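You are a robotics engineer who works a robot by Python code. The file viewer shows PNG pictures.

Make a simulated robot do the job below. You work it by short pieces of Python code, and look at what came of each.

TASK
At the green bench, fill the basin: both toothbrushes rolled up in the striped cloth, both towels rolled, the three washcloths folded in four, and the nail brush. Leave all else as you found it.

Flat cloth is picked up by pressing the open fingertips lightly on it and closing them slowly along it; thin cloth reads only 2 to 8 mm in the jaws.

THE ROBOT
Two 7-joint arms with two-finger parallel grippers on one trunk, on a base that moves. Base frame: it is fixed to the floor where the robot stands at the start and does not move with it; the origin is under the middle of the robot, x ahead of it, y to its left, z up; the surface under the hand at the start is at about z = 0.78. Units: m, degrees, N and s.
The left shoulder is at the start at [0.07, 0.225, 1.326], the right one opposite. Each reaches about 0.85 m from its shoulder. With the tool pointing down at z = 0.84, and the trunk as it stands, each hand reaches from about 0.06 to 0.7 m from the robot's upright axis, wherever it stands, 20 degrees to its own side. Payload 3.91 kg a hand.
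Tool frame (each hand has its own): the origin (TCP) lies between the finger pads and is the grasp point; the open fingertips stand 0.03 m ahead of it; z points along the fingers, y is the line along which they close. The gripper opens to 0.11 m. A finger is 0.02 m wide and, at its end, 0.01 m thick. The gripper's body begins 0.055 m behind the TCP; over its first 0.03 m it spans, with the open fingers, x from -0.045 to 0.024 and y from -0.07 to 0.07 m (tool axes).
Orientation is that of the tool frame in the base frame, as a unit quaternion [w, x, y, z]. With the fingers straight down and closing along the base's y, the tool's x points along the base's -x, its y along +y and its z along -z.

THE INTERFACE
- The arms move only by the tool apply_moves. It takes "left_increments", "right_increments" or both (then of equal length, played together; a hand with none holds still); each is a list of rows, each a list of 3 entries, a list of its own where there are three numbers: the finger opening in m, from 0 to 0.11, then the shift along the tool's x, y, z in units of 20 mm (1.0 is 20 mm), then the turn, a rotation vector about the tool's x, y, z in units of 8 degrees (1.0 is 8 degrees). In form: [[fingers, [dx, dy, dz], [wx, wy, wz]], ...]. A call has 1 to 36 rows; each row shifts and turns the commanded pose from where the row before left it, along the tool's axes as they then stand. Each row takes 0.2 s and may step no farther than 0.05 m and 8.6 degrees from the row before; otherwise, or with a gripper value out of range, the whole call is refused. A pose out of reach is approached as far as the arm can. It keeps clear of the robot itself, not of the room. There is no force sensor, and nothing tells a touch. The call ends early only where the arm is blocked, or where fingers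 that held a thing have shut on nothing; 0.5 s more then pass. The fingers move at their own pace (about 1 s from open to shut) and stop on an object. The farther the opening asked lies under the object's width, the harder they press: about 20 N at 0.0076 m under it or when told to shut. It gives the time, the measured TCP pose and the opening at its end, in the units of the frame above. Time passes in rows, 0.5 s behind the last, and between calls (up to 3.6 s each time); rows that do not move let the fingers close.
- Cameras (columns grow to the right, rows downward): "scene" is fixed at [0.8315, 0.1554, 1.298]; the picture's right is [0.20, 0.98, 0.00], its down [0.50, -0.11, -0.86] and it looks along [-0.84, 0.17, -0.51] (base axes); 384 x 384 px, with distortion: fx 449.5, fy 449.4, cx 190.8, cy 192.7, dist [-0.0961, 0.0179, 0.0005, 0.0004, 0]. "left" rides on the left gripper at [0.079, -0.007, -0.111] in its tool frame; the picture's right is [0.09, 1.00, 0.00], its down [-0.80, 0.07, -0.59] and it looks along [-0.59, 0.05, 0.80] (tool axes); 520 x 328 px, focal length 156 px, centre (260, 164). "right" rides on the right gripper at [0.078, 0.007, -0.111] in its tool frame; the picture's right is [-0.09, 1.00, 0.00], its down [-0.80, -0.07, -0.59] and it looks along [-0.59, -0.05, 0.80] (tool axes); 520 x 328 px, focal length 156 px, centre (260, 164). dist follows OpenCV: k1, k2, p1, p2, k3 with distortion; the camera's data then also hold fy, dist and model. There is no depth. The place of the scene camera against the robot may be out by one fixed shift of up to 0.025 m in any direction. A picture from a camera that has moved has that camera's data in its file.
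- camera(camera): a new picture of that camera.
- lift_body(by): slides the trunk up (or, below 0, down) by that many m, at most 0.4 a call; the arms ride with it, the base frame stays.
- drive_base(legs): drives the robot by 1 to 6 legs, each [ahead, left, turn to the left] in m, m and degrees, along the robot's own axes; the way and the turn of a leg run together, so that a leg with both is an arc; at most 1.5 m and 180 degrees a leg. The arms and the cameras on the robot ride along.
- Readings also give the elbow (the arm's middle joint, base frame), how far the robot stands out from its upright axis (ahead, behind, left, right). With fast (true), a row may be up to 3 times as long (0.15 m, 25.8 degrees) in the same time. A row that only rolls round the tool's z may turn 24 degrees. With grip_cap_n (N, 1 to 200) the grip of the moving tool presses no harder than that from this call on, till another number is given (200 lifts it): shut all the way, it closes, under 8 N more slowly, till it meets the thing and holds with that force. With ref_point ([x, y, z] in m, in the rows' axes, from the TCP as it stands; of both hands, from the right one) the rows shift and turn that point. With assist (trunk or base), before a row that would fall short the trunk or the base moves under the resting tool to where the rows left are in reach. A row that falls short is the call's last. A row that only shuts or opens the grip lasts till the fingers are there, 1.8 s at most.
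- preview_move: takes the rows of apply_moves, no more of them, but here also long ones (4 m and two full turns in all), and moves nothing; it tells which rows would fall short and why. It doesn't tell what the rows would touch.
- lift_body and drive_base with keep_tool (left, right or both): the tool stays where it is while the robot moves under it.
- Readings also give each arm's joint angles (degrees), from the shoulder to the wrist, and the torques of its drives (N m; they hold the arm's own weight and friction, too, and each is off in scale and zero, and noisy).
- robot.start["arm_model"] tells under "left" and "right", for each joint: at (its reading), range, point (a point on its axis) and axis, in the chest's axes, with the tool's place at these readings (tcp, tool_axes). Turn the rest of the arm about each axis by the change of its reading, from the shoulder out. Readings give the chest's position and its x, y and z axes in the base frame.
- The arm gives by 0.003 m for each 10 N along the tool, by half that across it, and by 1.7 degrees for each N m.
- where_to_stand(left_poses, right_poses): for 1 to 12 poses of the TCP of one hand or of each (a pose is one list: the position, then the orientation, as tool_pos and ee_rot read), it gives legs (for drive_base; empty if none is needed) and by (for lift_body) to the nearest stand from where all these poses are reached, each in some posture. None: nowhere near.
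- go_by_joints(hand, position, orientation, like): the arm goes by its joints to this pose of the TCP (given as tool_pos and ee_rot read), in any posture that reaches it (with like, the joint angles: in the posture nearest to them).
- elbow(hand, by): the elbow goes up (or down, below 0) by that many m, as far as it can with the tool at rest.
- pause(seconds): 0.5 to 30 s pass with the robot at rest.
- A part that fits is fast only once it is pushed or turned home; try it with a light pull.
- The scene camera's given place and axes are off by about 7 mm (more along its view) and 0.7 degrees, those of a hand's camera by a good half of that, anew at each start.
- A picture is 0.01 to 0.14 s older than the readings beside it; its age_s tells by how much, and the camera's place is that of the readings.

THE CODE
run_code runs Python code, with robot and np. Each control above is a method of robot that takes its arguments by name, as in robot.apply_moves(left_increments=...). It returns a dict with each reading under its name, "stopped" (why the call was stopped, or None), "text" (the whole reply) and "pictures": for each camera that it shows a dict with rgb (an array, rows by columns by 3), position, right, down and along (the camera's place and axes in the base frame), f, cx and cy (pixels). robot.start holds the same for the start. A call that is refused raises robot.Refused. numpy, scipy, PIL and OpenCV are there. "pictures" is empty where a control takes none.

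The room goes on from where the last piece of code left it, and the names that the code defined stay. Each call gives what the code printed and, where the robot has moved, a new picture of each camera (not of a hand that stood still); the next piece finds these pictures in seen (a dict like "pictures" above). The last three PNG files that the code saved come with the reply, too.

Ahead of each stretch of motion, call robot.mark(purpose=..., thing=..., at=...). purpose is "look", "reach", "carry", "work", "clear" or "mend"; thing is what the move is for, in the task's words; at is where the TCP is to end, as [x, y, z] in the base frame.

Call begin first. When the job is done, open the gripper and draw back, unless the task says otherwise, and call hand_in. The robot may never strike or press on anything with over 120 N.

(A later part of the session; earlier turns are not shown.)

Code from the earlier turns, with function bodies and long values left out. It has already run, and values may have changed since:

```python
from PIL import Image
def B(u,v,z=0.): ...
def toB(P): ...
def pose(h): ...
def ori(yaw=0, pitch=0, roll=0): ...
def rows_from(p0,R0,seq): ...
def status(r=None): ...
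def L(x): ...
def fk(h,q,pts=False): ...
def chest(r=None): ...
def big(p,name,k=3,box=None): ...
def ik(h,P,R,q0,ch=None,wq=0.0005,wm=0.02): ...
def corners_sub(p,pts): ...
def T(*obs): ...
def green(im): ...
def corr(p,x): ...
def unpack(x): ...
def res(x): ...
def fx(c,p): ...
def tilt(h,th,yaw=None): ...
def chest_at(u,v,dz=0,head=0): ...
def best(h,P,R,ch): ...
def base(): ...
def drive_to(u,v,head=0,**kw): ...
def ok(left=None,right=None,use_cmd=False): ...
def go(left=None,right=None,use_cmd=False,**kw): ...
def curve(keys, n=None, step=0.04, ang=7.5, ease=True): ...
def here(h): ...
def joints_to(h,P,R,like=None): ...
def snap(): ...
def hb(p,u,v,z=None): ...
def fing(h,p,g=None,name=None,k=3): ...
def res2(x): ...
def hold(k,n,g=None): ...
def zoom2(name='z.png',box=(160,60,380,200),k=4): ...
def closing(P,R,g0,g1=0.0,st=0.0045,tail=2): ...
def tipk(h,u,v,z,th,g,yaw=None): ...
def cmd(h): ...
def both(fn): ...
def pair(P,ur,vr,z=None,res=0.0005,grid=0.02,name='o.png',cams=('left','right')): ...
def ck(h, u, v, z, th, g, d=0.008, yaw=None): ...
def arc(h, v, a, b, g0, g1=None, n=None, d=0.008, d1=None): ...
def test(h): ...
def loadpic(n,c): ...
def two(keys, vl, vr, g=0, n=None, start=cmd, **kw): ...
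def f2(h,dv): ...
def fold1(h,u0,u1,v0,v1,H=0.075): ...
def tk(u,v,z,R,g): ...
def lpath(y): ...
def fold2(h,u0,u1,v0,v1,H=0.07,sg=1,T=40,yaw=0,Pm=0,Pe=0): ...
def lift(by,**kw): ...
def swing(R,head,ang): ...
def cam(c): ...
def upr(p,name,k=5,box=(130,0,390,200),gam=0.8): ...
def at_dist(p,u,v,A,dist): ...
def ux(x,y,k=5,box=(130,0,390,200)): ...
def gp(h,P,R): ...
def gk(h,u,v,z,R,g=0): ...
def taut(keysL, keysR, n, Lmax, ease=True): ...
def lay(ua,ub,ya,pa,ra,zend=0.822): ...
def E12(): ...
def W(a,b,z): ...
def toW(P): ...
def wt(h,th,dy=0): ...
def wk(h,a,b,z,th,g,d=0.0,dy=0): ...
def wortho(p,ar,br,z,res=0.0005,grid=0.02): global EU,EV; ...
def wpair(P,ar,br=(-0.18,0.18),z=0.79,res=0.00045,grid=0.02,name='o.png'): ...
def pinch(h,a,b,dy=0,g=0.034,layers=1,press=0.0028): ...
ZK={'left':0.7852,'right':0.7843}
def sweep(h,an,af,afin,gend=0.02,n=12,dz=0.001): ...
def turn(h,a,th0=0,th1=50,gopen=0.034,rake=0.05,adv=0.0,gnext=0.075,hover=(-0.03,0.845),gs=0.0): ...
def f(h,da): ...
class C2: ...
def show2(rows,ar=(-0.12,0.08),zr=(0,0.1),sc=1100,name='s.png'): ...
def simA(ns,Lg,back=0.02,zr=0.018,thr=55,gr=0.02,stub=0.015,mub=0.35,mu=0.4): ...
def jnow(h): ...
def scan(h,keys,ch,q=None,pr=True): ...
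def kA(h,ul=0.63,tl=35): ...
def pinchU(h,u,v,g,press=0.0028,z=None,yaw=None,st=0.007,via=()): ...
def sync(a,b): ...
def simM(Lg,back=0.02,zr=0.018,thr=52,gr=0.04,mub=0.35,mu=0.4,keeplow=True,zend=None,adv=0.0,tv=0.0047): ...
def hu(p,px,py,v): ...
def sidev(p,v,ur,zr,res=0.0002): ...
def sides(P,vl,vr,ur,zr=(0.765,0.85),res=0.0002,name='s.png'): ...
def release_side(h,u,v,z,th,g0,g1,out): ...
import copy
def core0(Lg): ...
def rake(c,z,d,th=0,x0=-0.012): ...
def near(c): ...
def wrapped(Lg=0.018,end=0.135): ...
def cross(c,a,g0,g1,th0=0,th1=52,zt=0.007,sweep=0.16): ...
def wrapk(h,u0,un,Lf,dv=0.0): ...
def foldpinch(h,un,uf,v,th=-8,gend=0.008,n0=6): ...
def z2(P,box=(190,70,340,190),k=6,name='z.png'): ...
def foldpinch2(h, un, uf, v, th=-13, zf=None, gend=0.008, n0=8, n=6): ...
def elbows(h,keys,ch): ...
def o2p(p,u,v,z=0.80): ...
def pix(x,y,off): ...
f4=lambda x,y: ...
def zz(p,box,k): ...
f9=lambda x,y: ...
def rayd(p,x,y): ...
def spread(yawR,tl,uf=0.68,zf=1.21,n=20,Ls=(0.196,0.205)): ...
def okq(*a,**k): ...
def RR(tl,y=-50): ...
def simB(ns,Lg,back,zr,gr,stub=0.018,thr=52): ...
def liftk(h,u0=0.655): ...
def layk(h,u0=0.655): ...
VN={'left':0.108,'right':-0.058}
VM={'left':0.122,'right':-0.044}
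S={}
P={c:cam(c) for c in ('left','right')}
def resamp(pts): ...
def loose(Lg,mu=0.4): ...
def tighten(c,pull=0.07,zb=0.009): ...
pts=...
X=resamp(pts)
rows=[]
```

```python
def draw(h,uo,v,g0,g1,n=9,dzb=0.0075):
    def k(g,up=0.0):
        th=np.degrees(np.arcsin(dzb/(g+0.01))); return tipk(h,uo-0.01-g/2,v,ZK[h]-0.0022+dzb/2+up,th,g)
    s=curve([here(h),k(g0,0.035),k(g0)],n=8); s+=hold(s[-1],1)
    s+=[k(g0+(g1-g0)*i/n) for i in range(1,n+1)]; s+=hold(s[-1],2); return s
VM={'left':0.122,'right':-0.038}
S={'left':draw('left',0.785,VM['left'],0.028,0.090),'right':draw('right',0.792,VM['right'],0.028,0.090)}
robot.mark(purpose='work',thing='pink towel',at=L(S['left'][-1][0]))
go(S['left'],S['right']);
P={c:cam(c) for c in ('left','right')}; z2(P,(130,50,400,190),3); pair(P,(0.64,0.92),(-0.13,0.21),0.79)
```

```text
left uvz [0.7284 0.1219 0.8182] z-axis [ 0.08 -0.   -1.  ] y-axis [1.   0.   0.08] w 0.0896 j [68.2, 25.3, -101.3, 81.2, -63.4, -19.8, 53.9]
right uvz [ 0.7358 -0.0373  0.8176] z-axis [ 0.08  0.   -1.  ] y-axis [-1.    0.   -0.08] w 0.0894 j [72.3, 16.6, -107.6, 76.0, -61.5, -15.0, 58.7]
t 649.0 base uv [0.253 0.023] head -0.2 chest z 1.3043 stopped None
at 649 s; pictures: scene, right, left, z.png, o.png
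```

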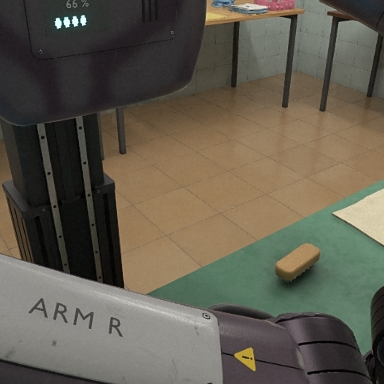

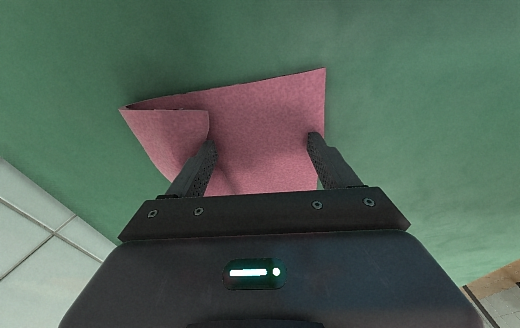

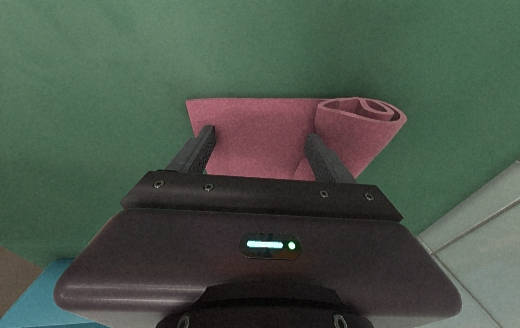

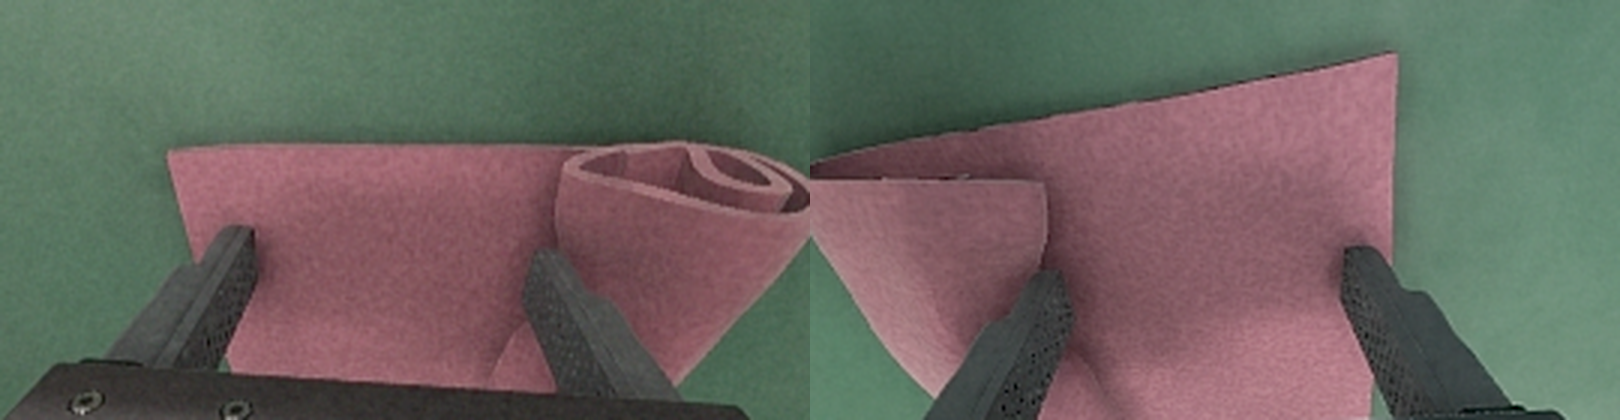

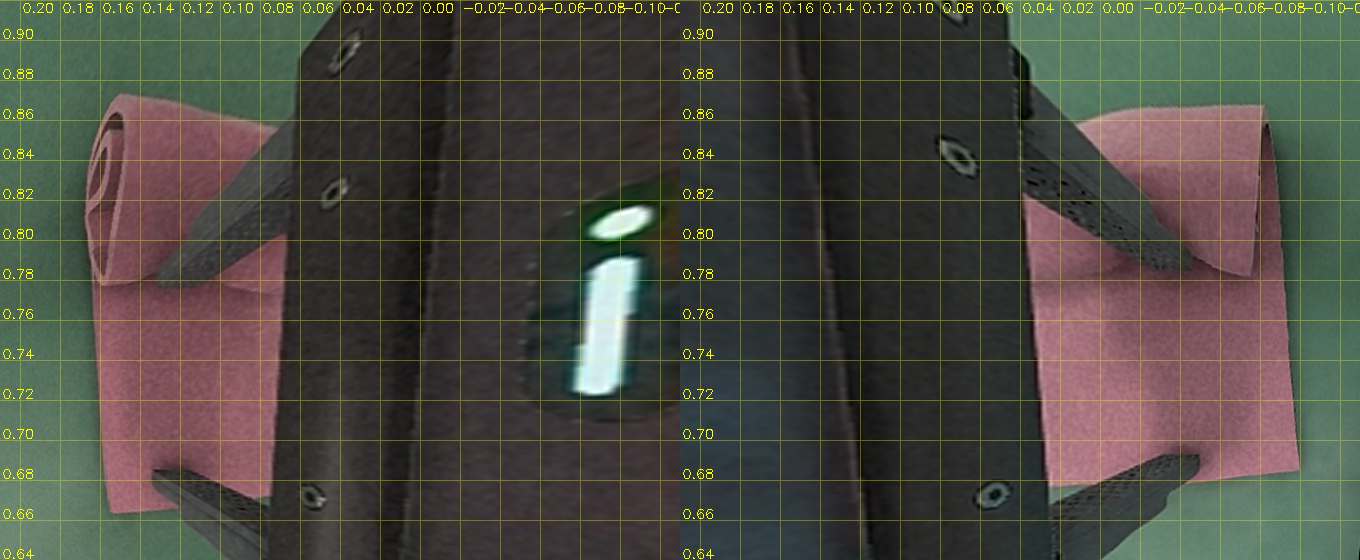

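```python
import inspect
status()
```

```text
left uvz [0.7284 0.1219 0.8182] z-axis [ 0.08 -0.   -1.  ] y-axis [1.   0.   0.08] w 0.0896 j [68.2, 25.3, -101.3, 81.2, -63.4, -19.8, 53.9]
right uvz [ 0.7358 -0.0373  0.8176] z-axis [ 0.08  0.   -1.  ] y-axis [-1.    0.   -0.08] w 0.0894 j [72.3, 16.6, -107.6, 76.0, -61.5, -15.0, 58.7]
t 649.0 base uv [0.253 0.023] head -0.2 chest z 1.3043 stopped None
at 649 s; pictures: none, as the robot has not moved
```

```python
P={c:cam(c) for c in ('left','right','scene')}
im=np.vstack([np.array(Image.fromarray(P[c]['rgb']).resize((1300,820),Image.LANCZOS)) for c in ('left','right')])
Image.fromarray(im).save('a.png')
Image.fromarray(P['scene']['rgb']).resize((1000,1000),Image.LANCZOS).save('b.png')
```

```text
at 649 s; pictures: a.png, b.png
```

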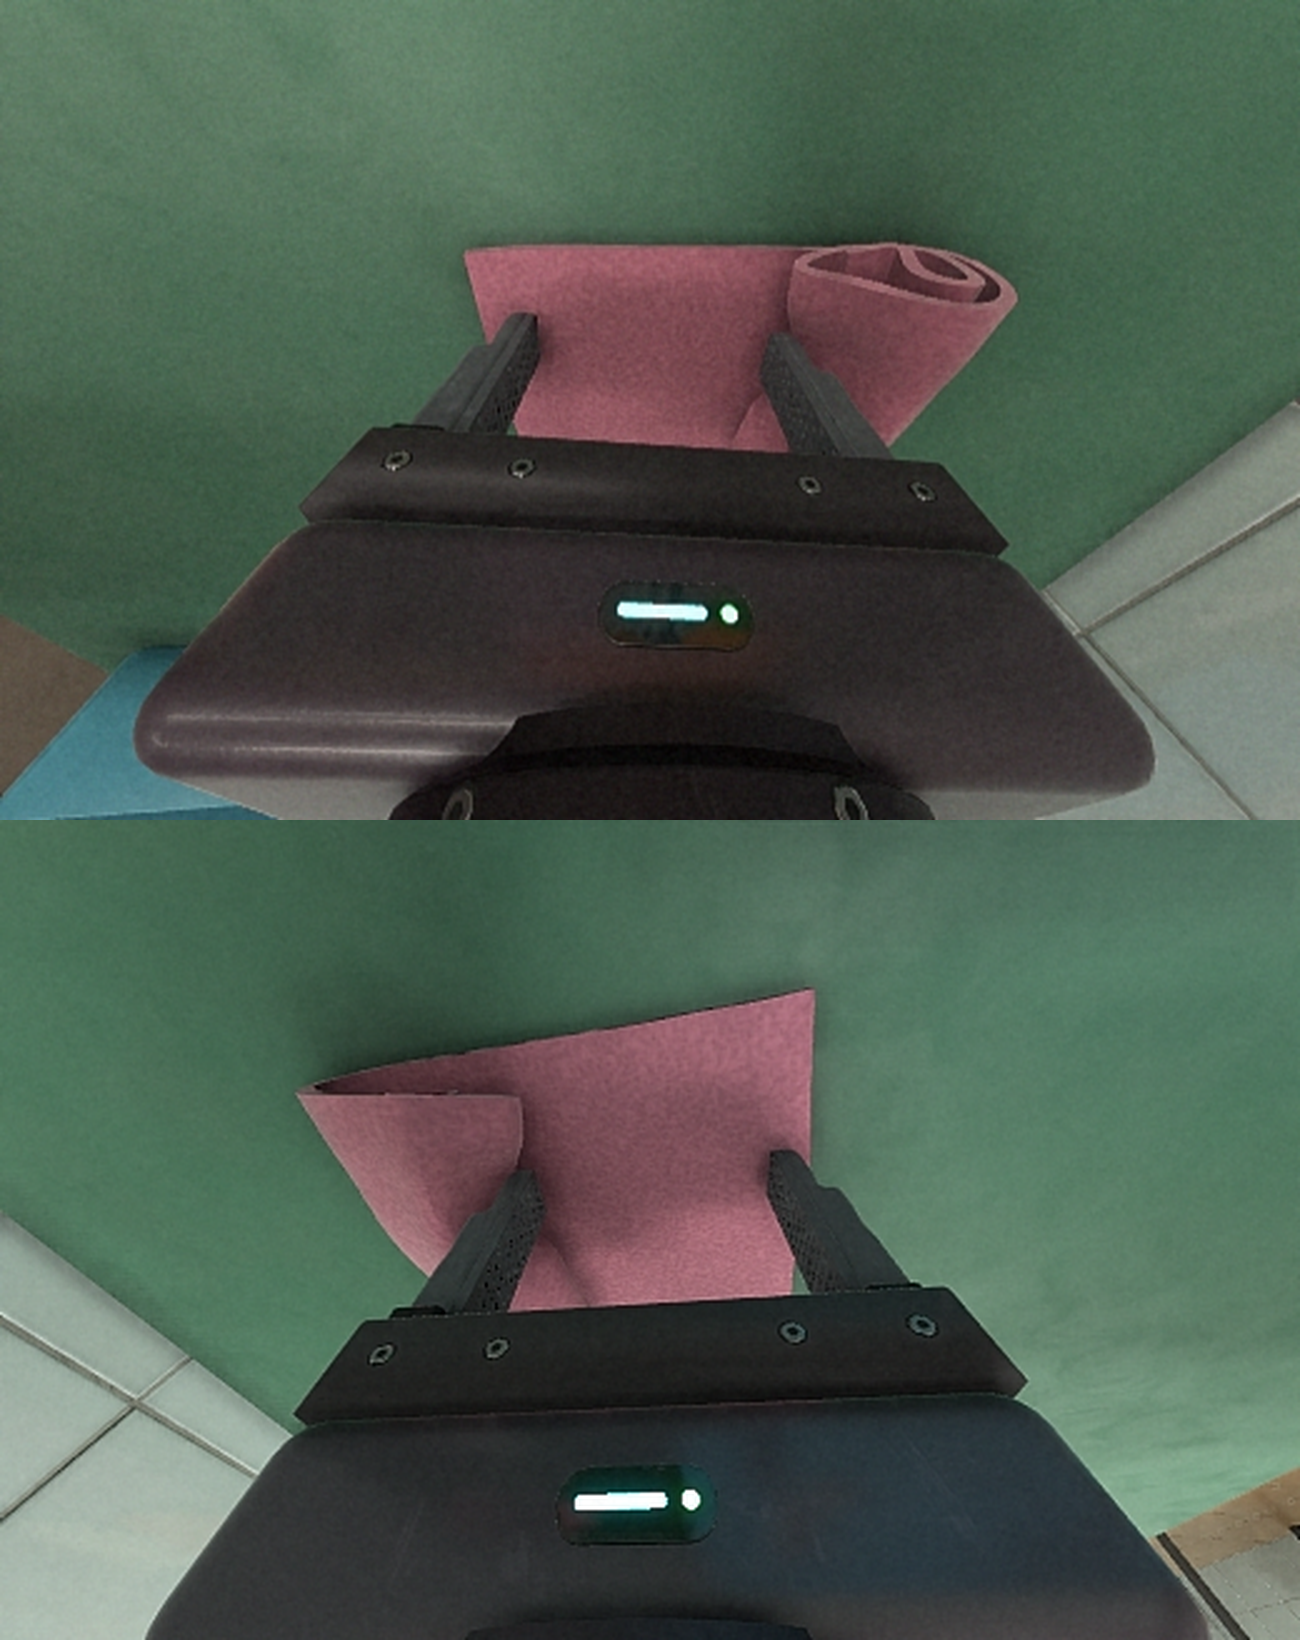

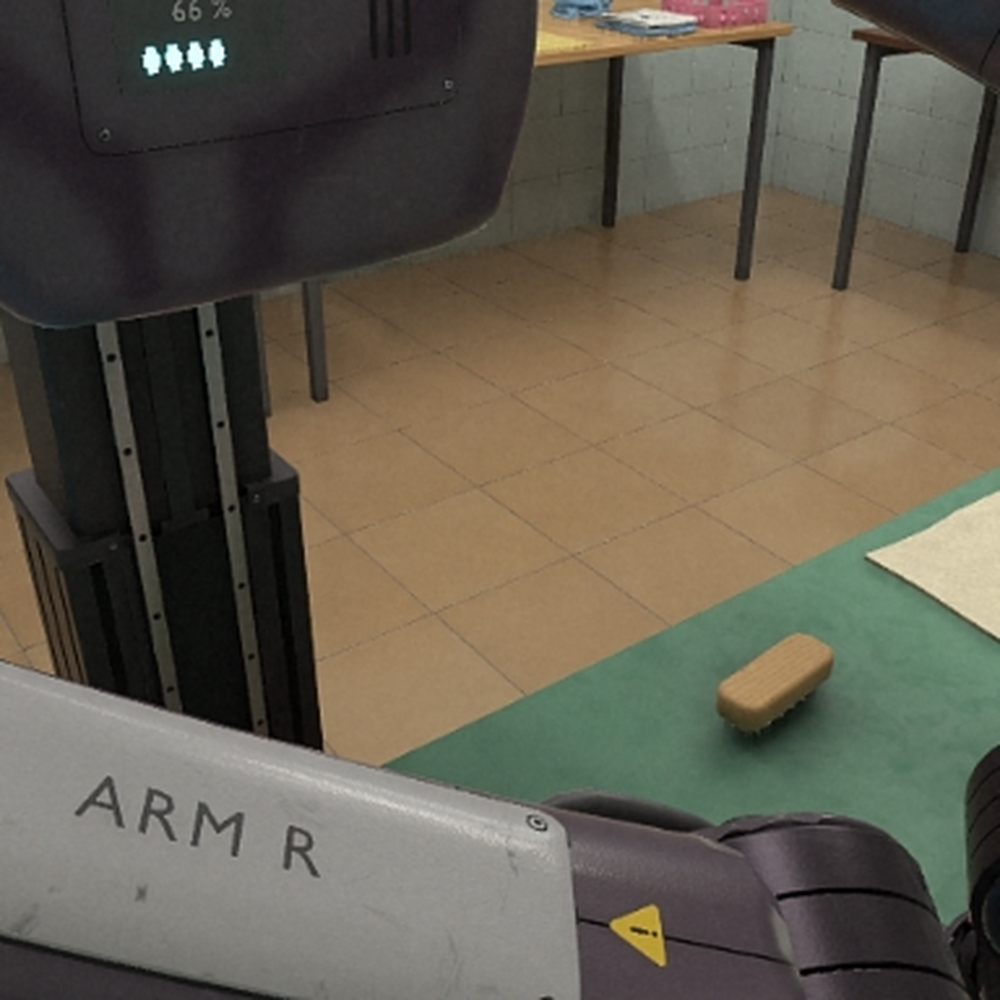

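```python
for z in (0.79,0.80,0.81,0.82):
    print(z,'L far',hb(P['left'],1017/2.5,298/2.5,z),'L near',hb(P['left'],792/2.5,268/2.5,z),'R far',hb(P['right'],297/2.5,273/2.5,z),'R near',hb(P['right'],520/2.5,277/2.5,z))
print(hb(P['left'],465/2.5,252/2.5,0.785),hb(P['right'],814/2.5,170/2.5,0.785),hb(P['left'],860/2.5,246/2.5,0.785))
sides(P,0.172,-0.082,(0.74,0.90))
```

```text
0.79 L far [0.8732 0.1508 0.79  ] L near [0.7776 0.1563 0.79  ] R far [ 0.8668 -0.0815  0.79  ] R near [ 0.7815 -0.0745  0.79  ]
0.8 L far [0.8616 0.154  0.8   ] L near [0.7729 0.1591 0.8   ] R far [ 0.8558 -0.0839  0.8   ] R near [ 0.7769 -0.0775  0.8   ]
0.81 L far [0.85   0.1571 0.81  ] L near [0.7682 0.1618 0.81  ] R far [ 0.8449 -0.0864  0.81  ] R near [ 0.7723 -0.0805  0.81  ]
0.82 L far [0.8384 0.1602 0.82  ] L near [0.7635 0.1645 0.82  ] R far [ 0.834  -0.0889  0.82  ] R near [ 0.7677 -0.0835  0.82  ]
[0.6627 0.1528 0.785 ] [ 0.6836 -0.0985  0.785 ] [0.8031 0.1644 0.785 ]
at 649 s; pictures: s.png
```

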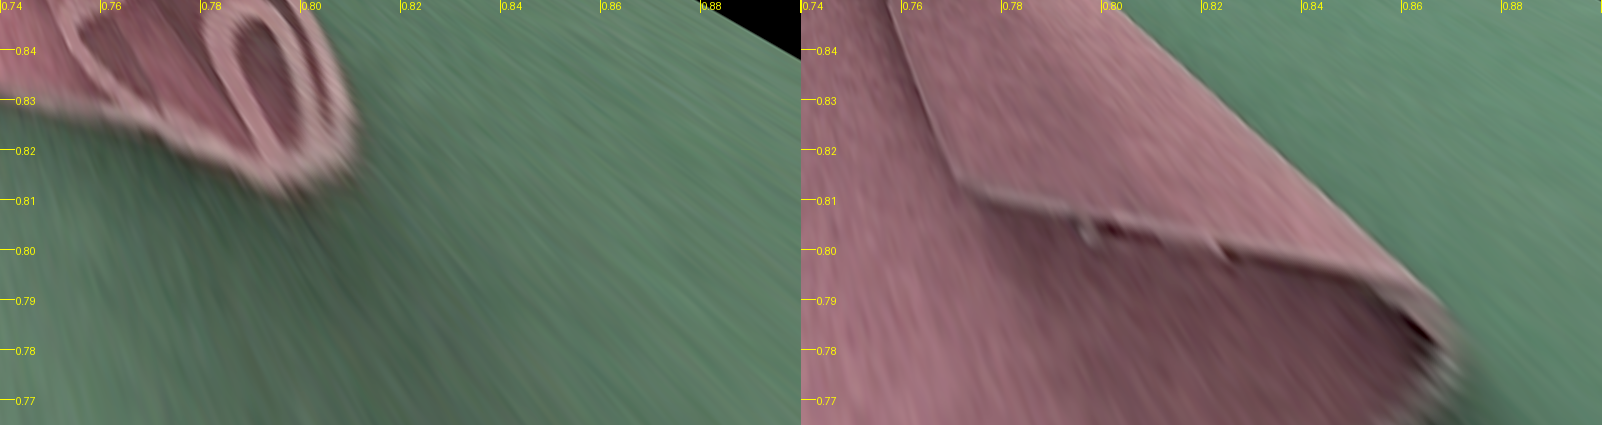

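```python
VM={'left':0.118,'right':-0.040}
S={}
for h in VM:
    p=toB(pose(h)[0]); u=p[0]
    S[h]=curve([here(h),tipk(h,u+0.001,p[1],0.822,4,0.085),tipk(h,u+0.03,VM[h],0.856,1,0.065),tipk(h,0.815,VM[h],0.862,-3,0.045)],n=9)
print(ok(S['left'],S['right']))
for h in VM:
    s=foldpinch2(h,0.822,0.863,VM[h],th=-7)
    print(h,scan(h,s[3:10:2],chest(),pr=True))
```

```text
True
   left [0.83 0.12 0.85] [  77.    6. -113.   44.  -66.   10.   42.] 0.0 0.0 18.1
   left [0.85 0.12 0.85] [  78.   -7. -134.   26.  -62.   35.   44.] 0.0001 0.0 13.2
   left [0.85 0.12 0.81] [  73.  -11. -147.   20.  -52.   44.   52.] 0.0003 0.1 0.0
   left [0.84 0.12 0.81] [  74.  -10. -145.   22.  -52.   42.   52.] 0.0001 0.0 1.8
left (np.float64(0.000260395666291739), np.float64(3.3639935281826183e-09))
   right [ 0.83 -0.04  0.84] [  76.   -3. -115.   35.  -67.   13.   43.] 0.0 0.0 17.2
   right [ 0.85 -0.04  0.85] [  78.  -14. -147.   24.  -53.   45.   56.] 0.0001 0.1 0.0
   right [ 0.85 -0.04  0.81] [  72.  -15. -147.   17.  -52.   44.   54.] 0.0045 1.6 0.0
   right [ 0.84 -0.04  0.81] [  72.  -15. -147.   17.  -53.   44.   54.] 0.0035 1.3 0.0
right (np.float64(0.004463769844086085), np.float64(2.842170943040401e-14))
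at 649 s; pictures: scene
```

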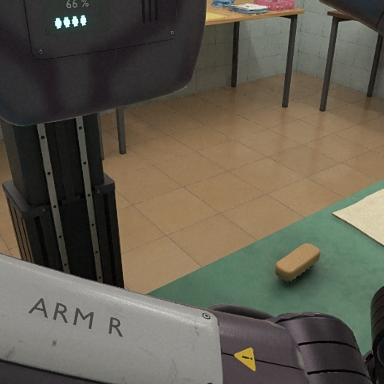

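```python
for bu,dz in ((0.29,-0.021),(0.295,-0.021),(0.29,-0.05)):
  for th in (-7,-13):
    print(bu,dz,th,[scan(h,foldpinch2(h,0.822,0.863,VM[h],th=th)[3:10:2]+[tipk(h,0.79,VM[h],0.852,12,0),tipk(h,0.755,VM[h],0.843,26,0),tipk(h,0.725,VM[h],0.806,38,0)],chest_at(bu,0.023,dz),pr=False) for h in VM])
```

```text
0.29 -0.021 -7 [(np.float64(2.0705704038727195e-05), np.float64(16.941600191437203)), (np.float64(5.499101834268548e-05), np.float64(15.276057185001893))]
0.29 -0.021 -13 [(np.float64(0.0001173115203142771), np.float64(0.16320027212148602)), (np.float64(0.0027015908278083057), np.float64(1.1441471770012868e-08))]
0.295 -0.021 -7 [(np.float64(1.3837236384667921e-05), np.float64(17.18187510244978)), (np.float64(3.665220153092072e-05), np.float64(16.54826023011556))]
0.295 -0.021 -13 [(np.float64(9.976039464263165e-05), np.float64(4.824155480952101)), (np.float64(0.001102058141959609), np.float64(8.140006002577138e-09))]
0.29 -0.05 -7 [(np.float64(4.667246082996e-05), np.float64(16.930398808794607)), (np.float64(1.959105624152304e-05), np.float64(16.379533447838654))]
0.29 -0.05 -13 [(np.float64(6.683573626751863e-05), np.float64(11.038845265255532)), (np.float64(0.00010423980697316206), np.float64(2.61085552450956))]
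at 649 s; pictures: none, as the robot has not moved
```

```python
robot.mark(purpose='reach',thing='pink towel',at=L(B(0.82,0.118,0.89)))
S={}
for h in VM:
    p=toB(pose(h)[0]); u=p[0]
    S[h]=curve([here(h),tipk(h,u+0.001,p[1],0.822,4,0.085),tipk(h,u+0.02,VM[h],0.854,0,0.065),tipk(h,0.785,VM[h],0.862,-4,0.045)],n=8)
go(S['left'],S['right'],quiet=True)
drive_to(0.293,0.023,0)
P={c:cam(c) for c in ('left','right')}
pair(P,(0.64,0.92),(-0.14,0.22),z=0.80)
z2(P,(170,50,360,190),5)
```

```text
left uvz [0.8272 0.1187 0.8898] z-axis [-0.07  0.01 -1.  ] y-axis [ 1.    0.   -0.07] w 0.0451 j [78.8, 16.6, -101.2, 65.2, -75.2, -1.0, 49.4]
right uvz [ 0.8271 -0.039   0.8898] z-axis [-0.08 -0.   -1.  ] y-axis [-1.   -0.    0.08] w 0.0454 j [80.8, 10.7, -105.4, 62.4, -73.1, 2.9, 52.6]
t 652.8 base uv [0.296 0.024] head -0.1 chest z 1.3051 stopped None
at 653 s; pictures: scene, right, left, o.png, z.png
```

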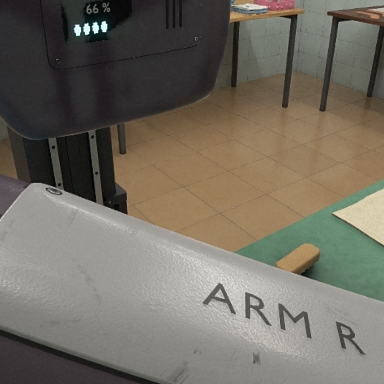

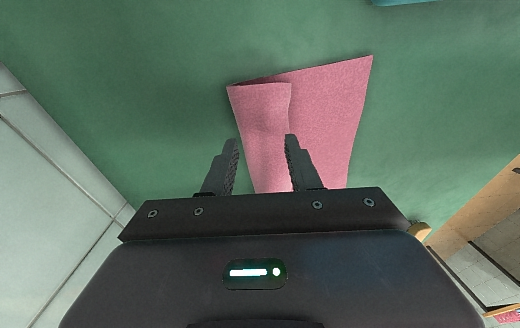

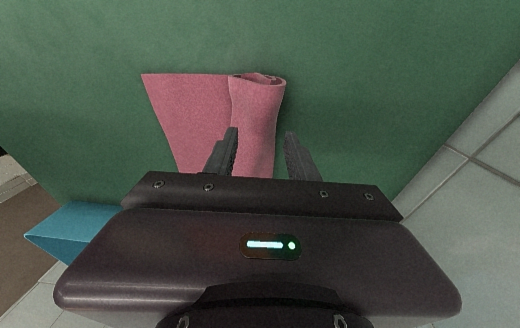

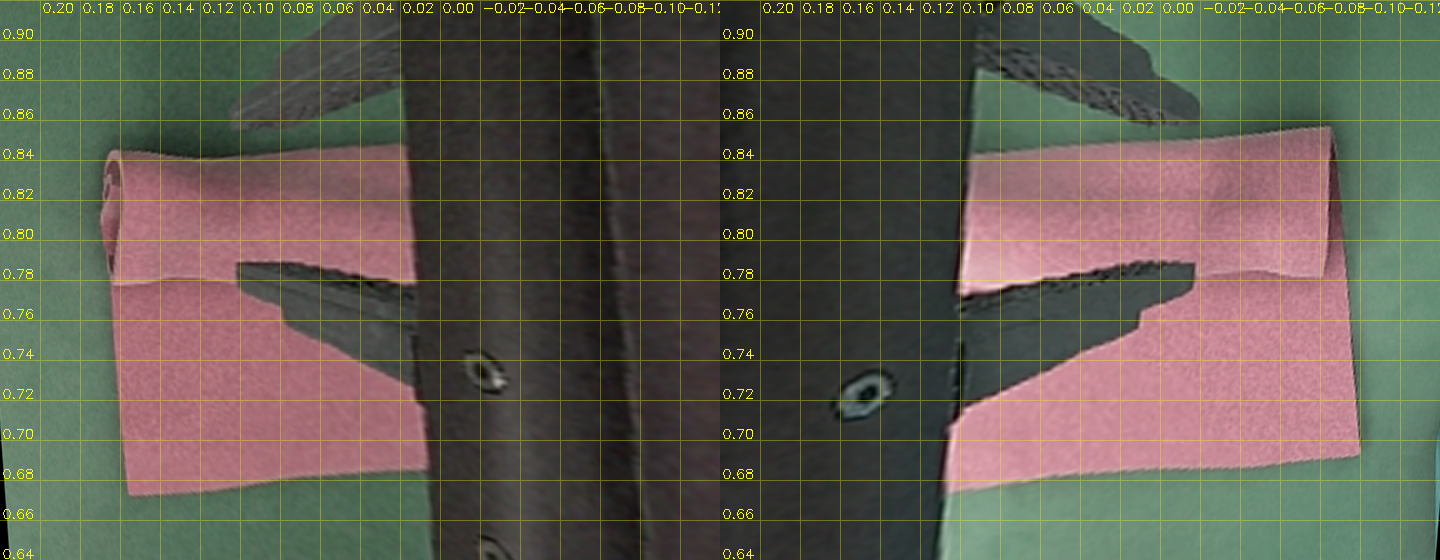

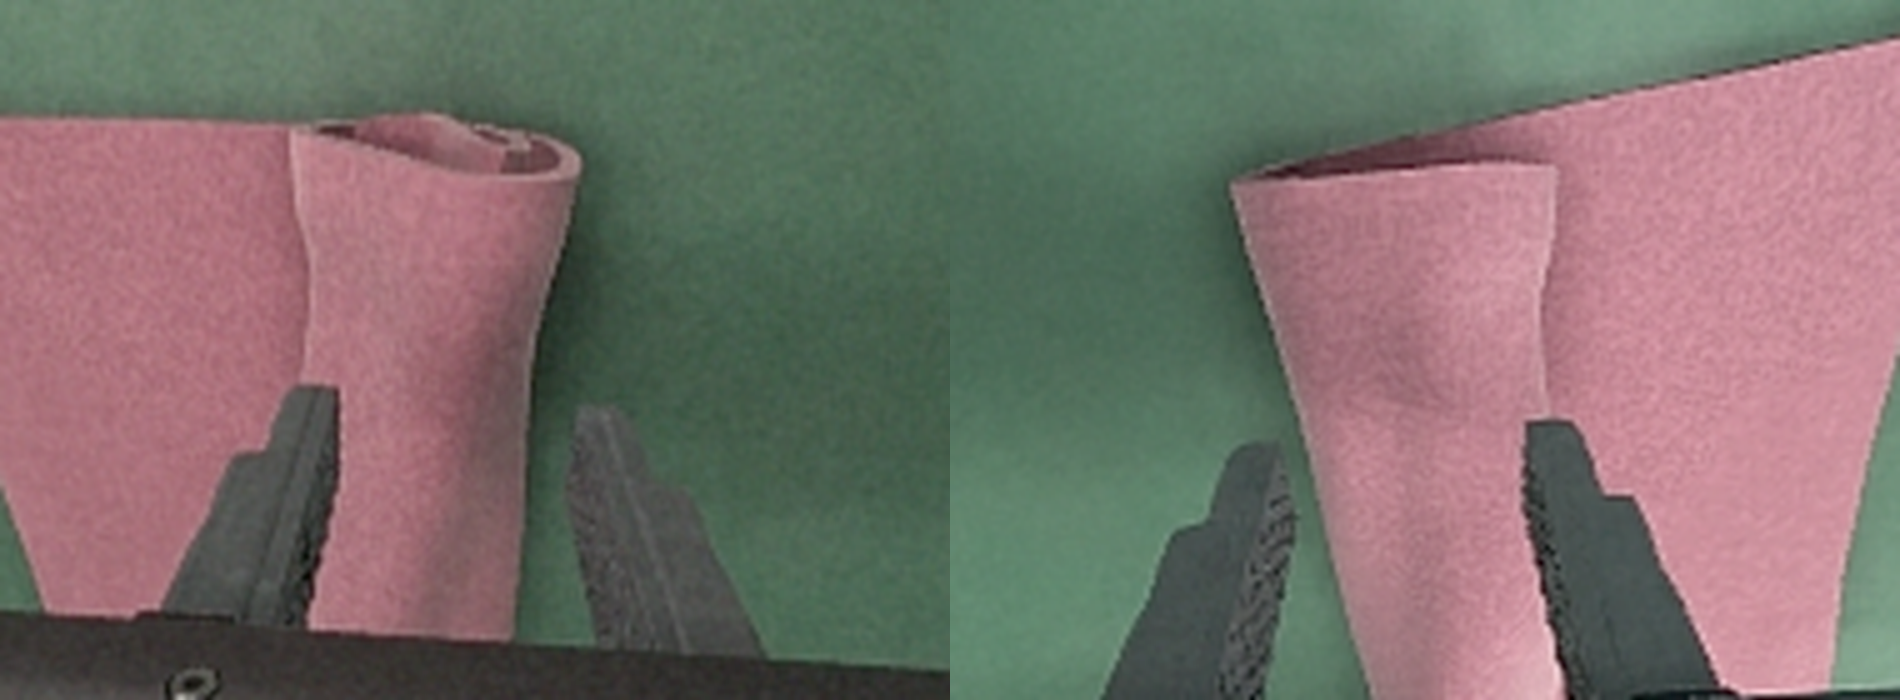

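```python
UN={'left':0.809,'right':0.818}
S={h:foldpinch2(h,UN[h],UN[h]+0.042,VM[h],th=-9) for h in VM}
robot.mark(purpose='reach',thing='pink towel',at=L(S['left'][-1][0]))
go(S['left'],S['right'])
P={c:cam(c) for c in ('left','right')}
z2(P,(170,50,360,190),5)
```

```text
left uvz [0.8194 0.1154 0.8222] z-axis [-0.15 -0.01 -0.99] y-axis [ 0.99 -0.   -0.15] w 0.0116 j [73.1, 8.3, -107.9, 48.9, -69.6, 6.4, 42.9]
right uvz [ 0.8293 -0.0371  0.8222] z-axis [-0.15  0.   -0.99] y-axis [-0.99 -0.01  0.15] w 0.0122 j [73.3, -0.5, -112.2, 39.1, -69.2, 11.7, 42.8]
t 656.7 base uv [0.296 0.024] head -0.1 chest z 1.3053 stopped None
at 657 s; pictures: scene, right, left, z.png
```

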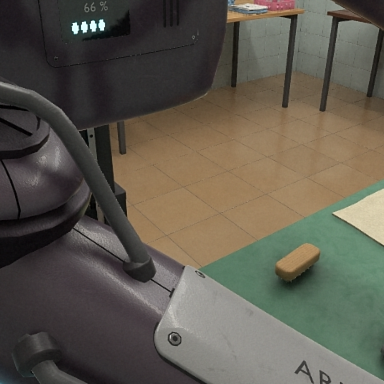

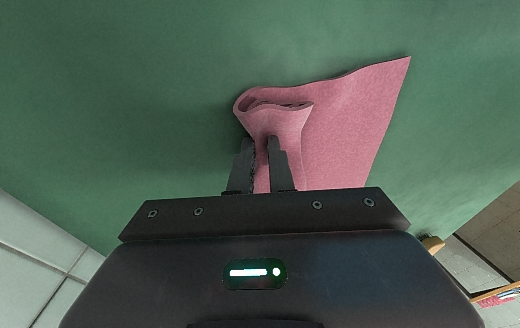

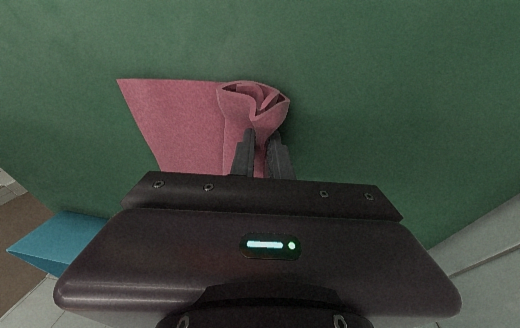

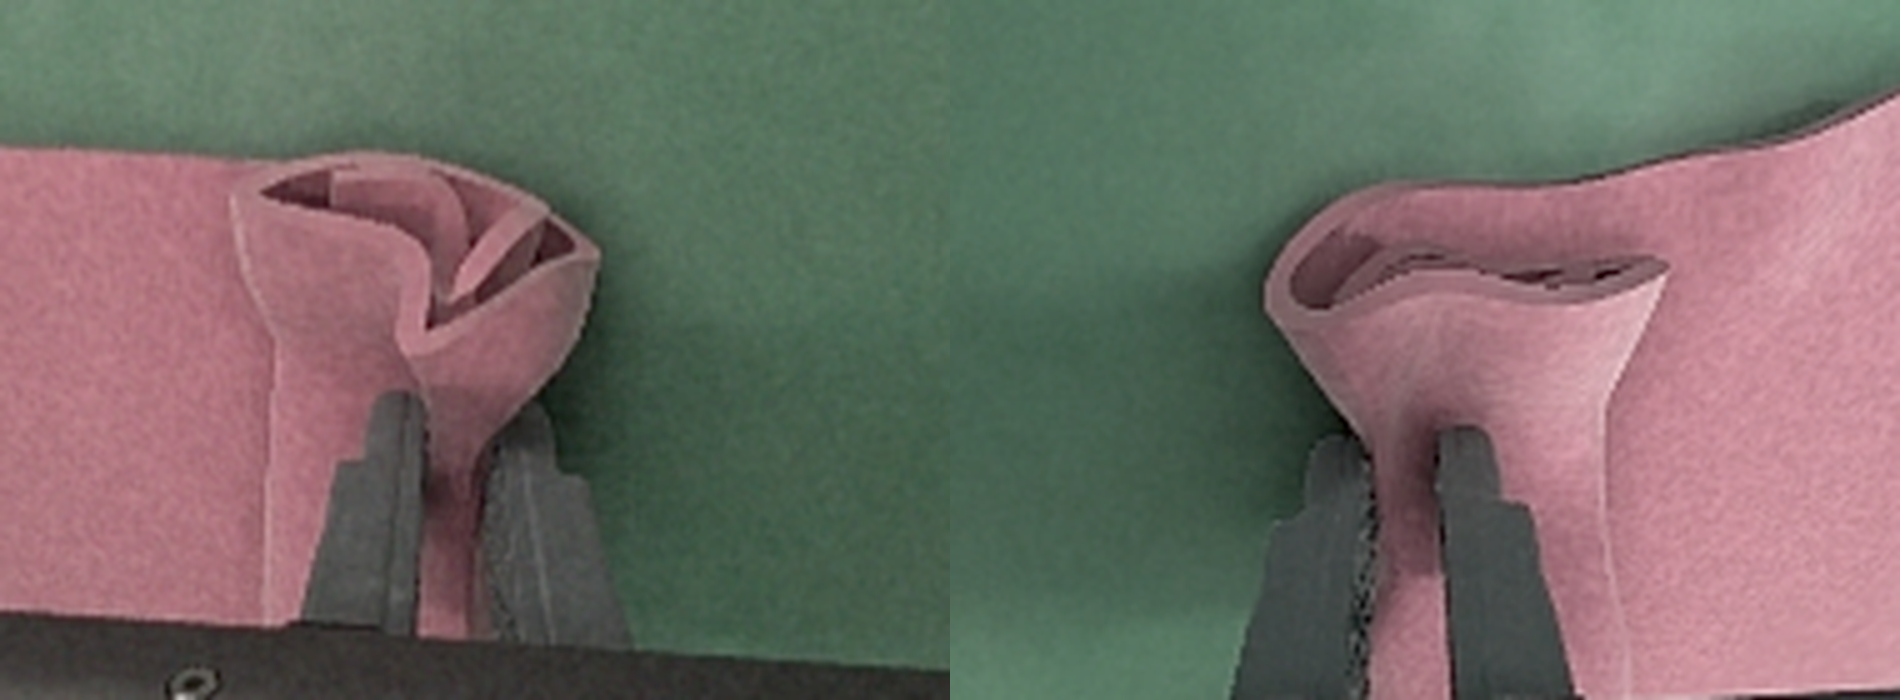

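```python
S={}
for h in VM:
    un=UN[h]
    S[h]=curve([here(h)[:2]+(0,),tipk(h,un+0.002,VM[h],0.812,-5,0),tipk(h,un-0.023,VM[h],0.842,12,0),tipk(h,un-0.056,VM[h],0.837,26,0),tipk(h,un-0.083,VM[h],0.807,38,0)],n=14)
robot.mark(purpose='work',thing='pink towel',at=L(S['left'][-1][0]))
go(S['left'],S['right'])
P={c:cam(c) for c in ('left','right')}
z2(P,(170,50,360,190),5)
pair(P,(0.62,0.88),(-0.14,0.22),z=0.79)
```

```text
left uvz [0.7049 0.1181 0.8262] z-axis [ 0.62  0.   -0.79] y-axis [ 0.79 -0.01  0.62] w 0.0097 j [73.2, 28.3, -128.3, 108.7, -28.4, -63.5, 59.5]
right uvz [ 0.7125 -0.0396  0.8256] z-axis [ 0.61  0.   -0.79] y-axis [-0.79  0.01 -0.61] w 0.0081 j [73.0, 20.8, -125.7, 104.1, -38.7, -61.9, 70.2]
t 660.0 base uv [0.296 0.024] head -0.1 chest z 1.3047 stopped None
at 660 s; pictures: scene, right, left, z.png, o.png
```

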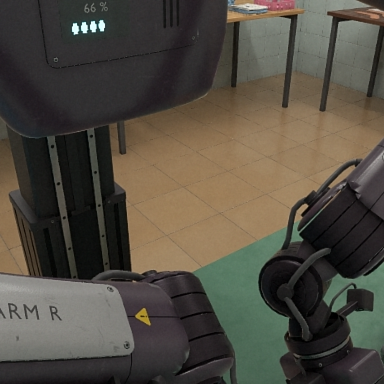

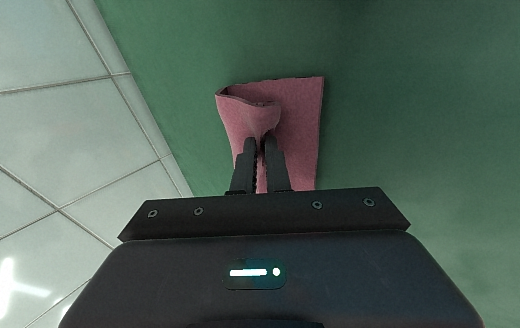

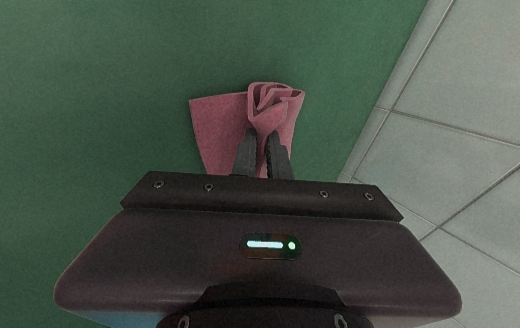

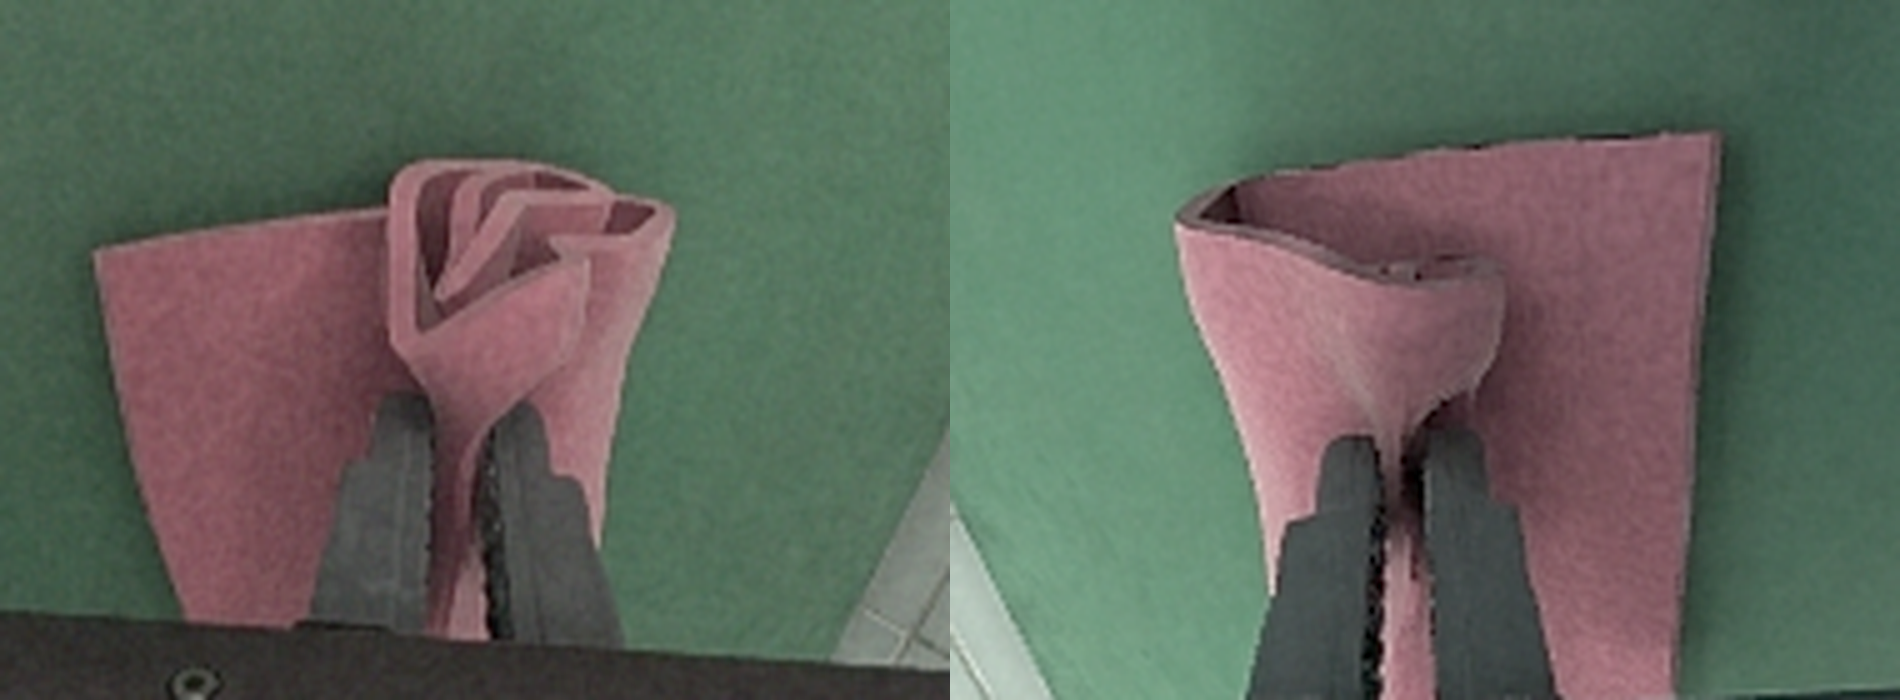

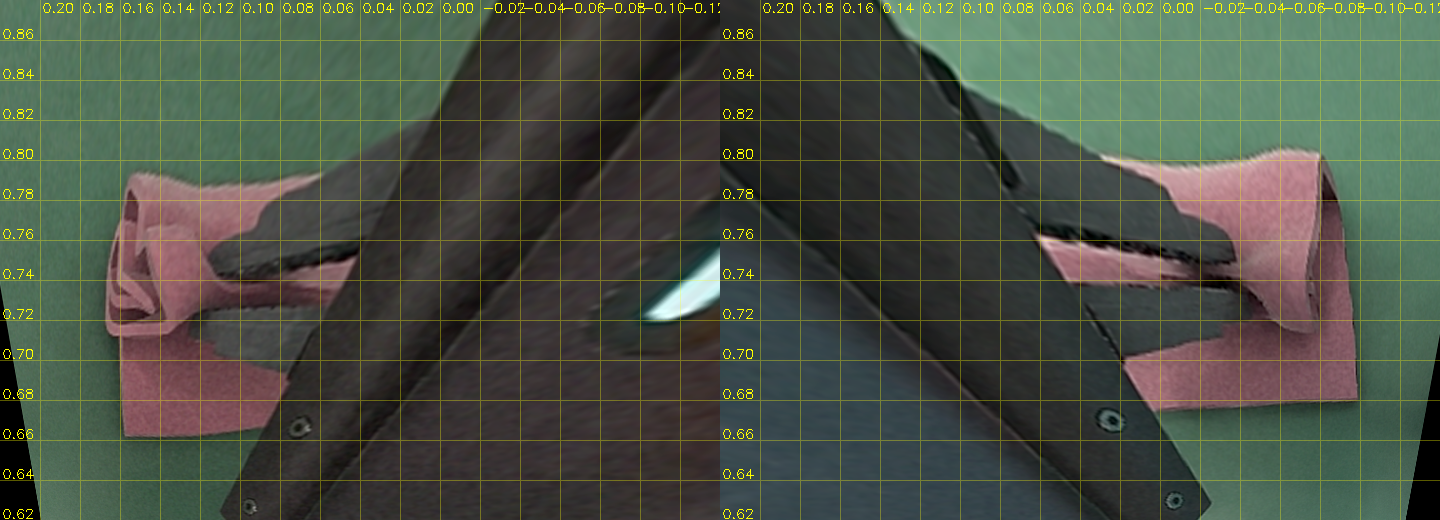

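```python
S={}
for h in VM:
    un=UN[h]; u=un-0.083
    s=[tipk(h,u,VM[h],0.807+0.003*i,38,g) for i,g in ((1,0.016),(2,0.026),(3,0.034))]
    s+=hold(s[-1],1)
    s+=curve([s[-1],tipk(h,u-0.018,VM[h],0.842,32,0.036),tipk(h,u+0.005,VM[h],0.866,12,0.04),tipk(h,u+0.04,VM[h],0.862,-4,0.044)],n=10)
    S[h]=s
robot.mark(purpose='reach',thing='pink towel',at=L(S['left'][-1][0]))
go(S['left'],S['right'],use_cmd=True)
P={c:cam(c) for c in ('left','right')}
z2(P,(170,50,360,190),5)
pair(P,(0.62,0.88),(-0.14,0.22),z=0.795)
```

```text
left uvz [0.7647 0.1201 0.8871] z-axis [-0.07  0.01 -1.  ] y-axis [ 1.    0.   -0.07] w 0.0424 j [79.0, 23.7, -103.3, 83.4, -73.6, -4.9, 60.1]
right uvz [ 0.7727 -0.0424  0.8862] z-axis [-0.07 -0.01 -1.  ] y-axis [-1.    0.01  0.07] w 0.0451 j [78.2, 17.8, -102.3, 77.8, -74.3, -4.3, 60.6]
t 663.3 base uv [0.296 0.024] head -0.1 chest z 1.3051 stopped None
at 663 s; pictures: scene, right, left, z.png, o.png
```

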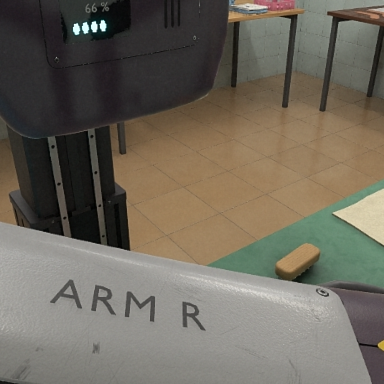

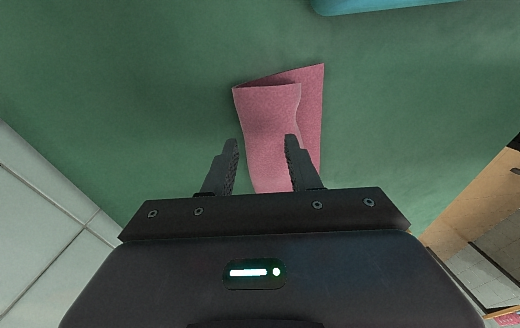

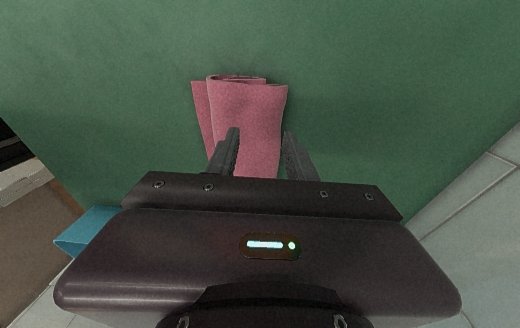

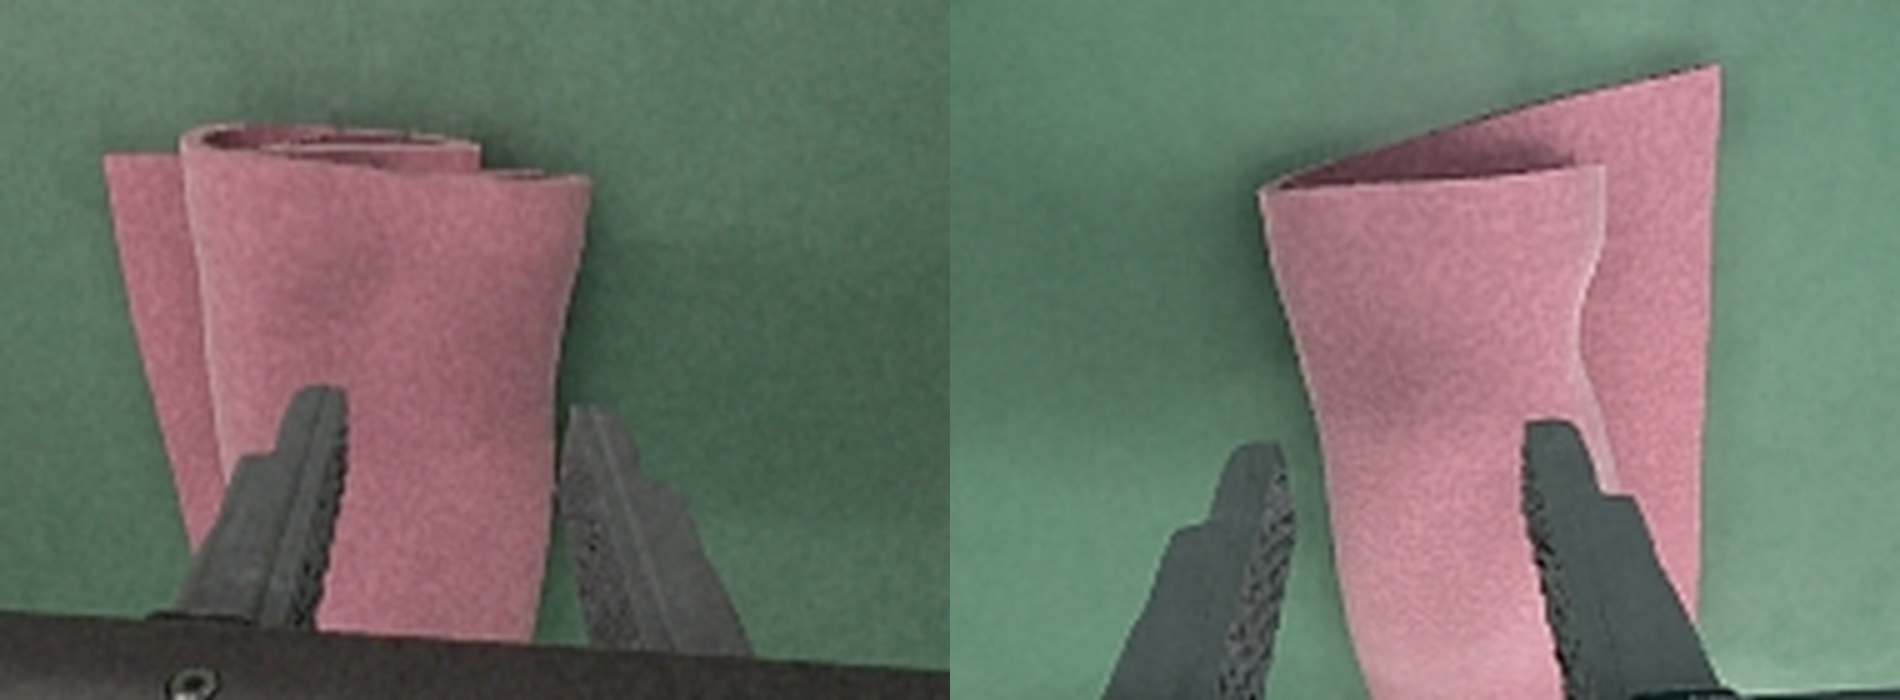

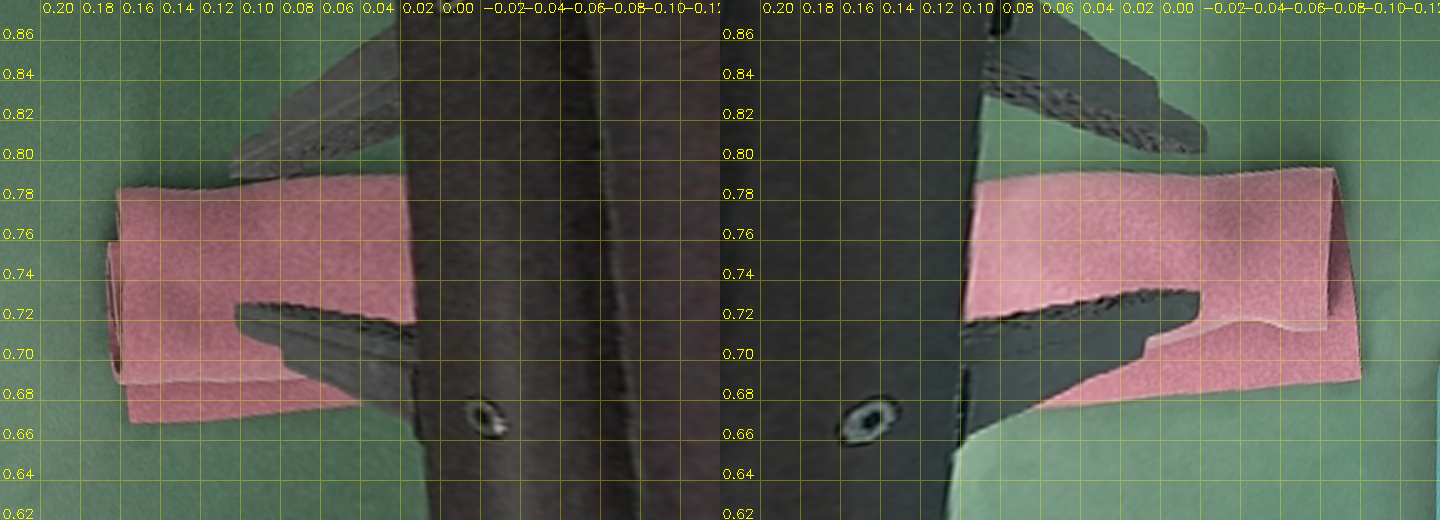

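```python
def draw2(h,uo,v,g0,g1,n=9,dzb=0.0075,tm=20):
    def k(g,up=0.0,du=0):
        th=min(tm,np.degrees(np.arcsin(min(1,dzb/(g+0.01))))); s_,c=np.sin(np.radians(th)),np.cos(np.radians(th))
        return tipk(h,uo-(0.01+g/2)*c+du,v,ZK[h]-0.0022+0.004*s_+(g+0.01)/2*s_+up,th,g)
    s=curve([here(h),k(g0,0.035,-0.002),k(g0)],n=9); s+=hold(s[-1],1)
    s2=[k(g0+(g1-g0)*i/n) for i in range(1,n+1)]; s2+=hold(s2[-1],2); return s,s2
UO={'left':0.690,'right':0.717}; G1={'left':0.054,'right':0.044}
D={h:draw2(h,UO[h],VM[h],0.003,G1[h]) for h in VM}
print(ok(D['left'][0]+D['left'][1],D['right'][0]+D['right'][1]))
robot.mark(purpose='reach',thing='pink towel',at=L(D['left'][0][-1][0]))
go(D['left'][0],D['right'][0])
P={c:cam(c) for c in ('left','right')}
z2(P,(170,50,360,190),5)
```

```text
True
left uvz [0.6691 0.118  0.816 ] z-axis [ 0.34  0.   -0.94] y-axis [ 0.94 -0.    0.34] w 0.003 j [68.7, 30.8, -116.1, 107.5, -50.6, -47.4, 68.1]
right uvz [ 0.6959 -0.0393  0.8148] z-axis [ 0.34  0.   -0.94] y-axis [-0.94 -0.   -0.34] w 0.0 j [69.3, 23.9, -114.4, 100.4, -52.8, -43.6, 69.8]
t 666.2 base uv [0.296 0.024] head -0.1 chest z 1.3056 stopped None
at 666 s; pictures: scene, right, left, z.png
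```

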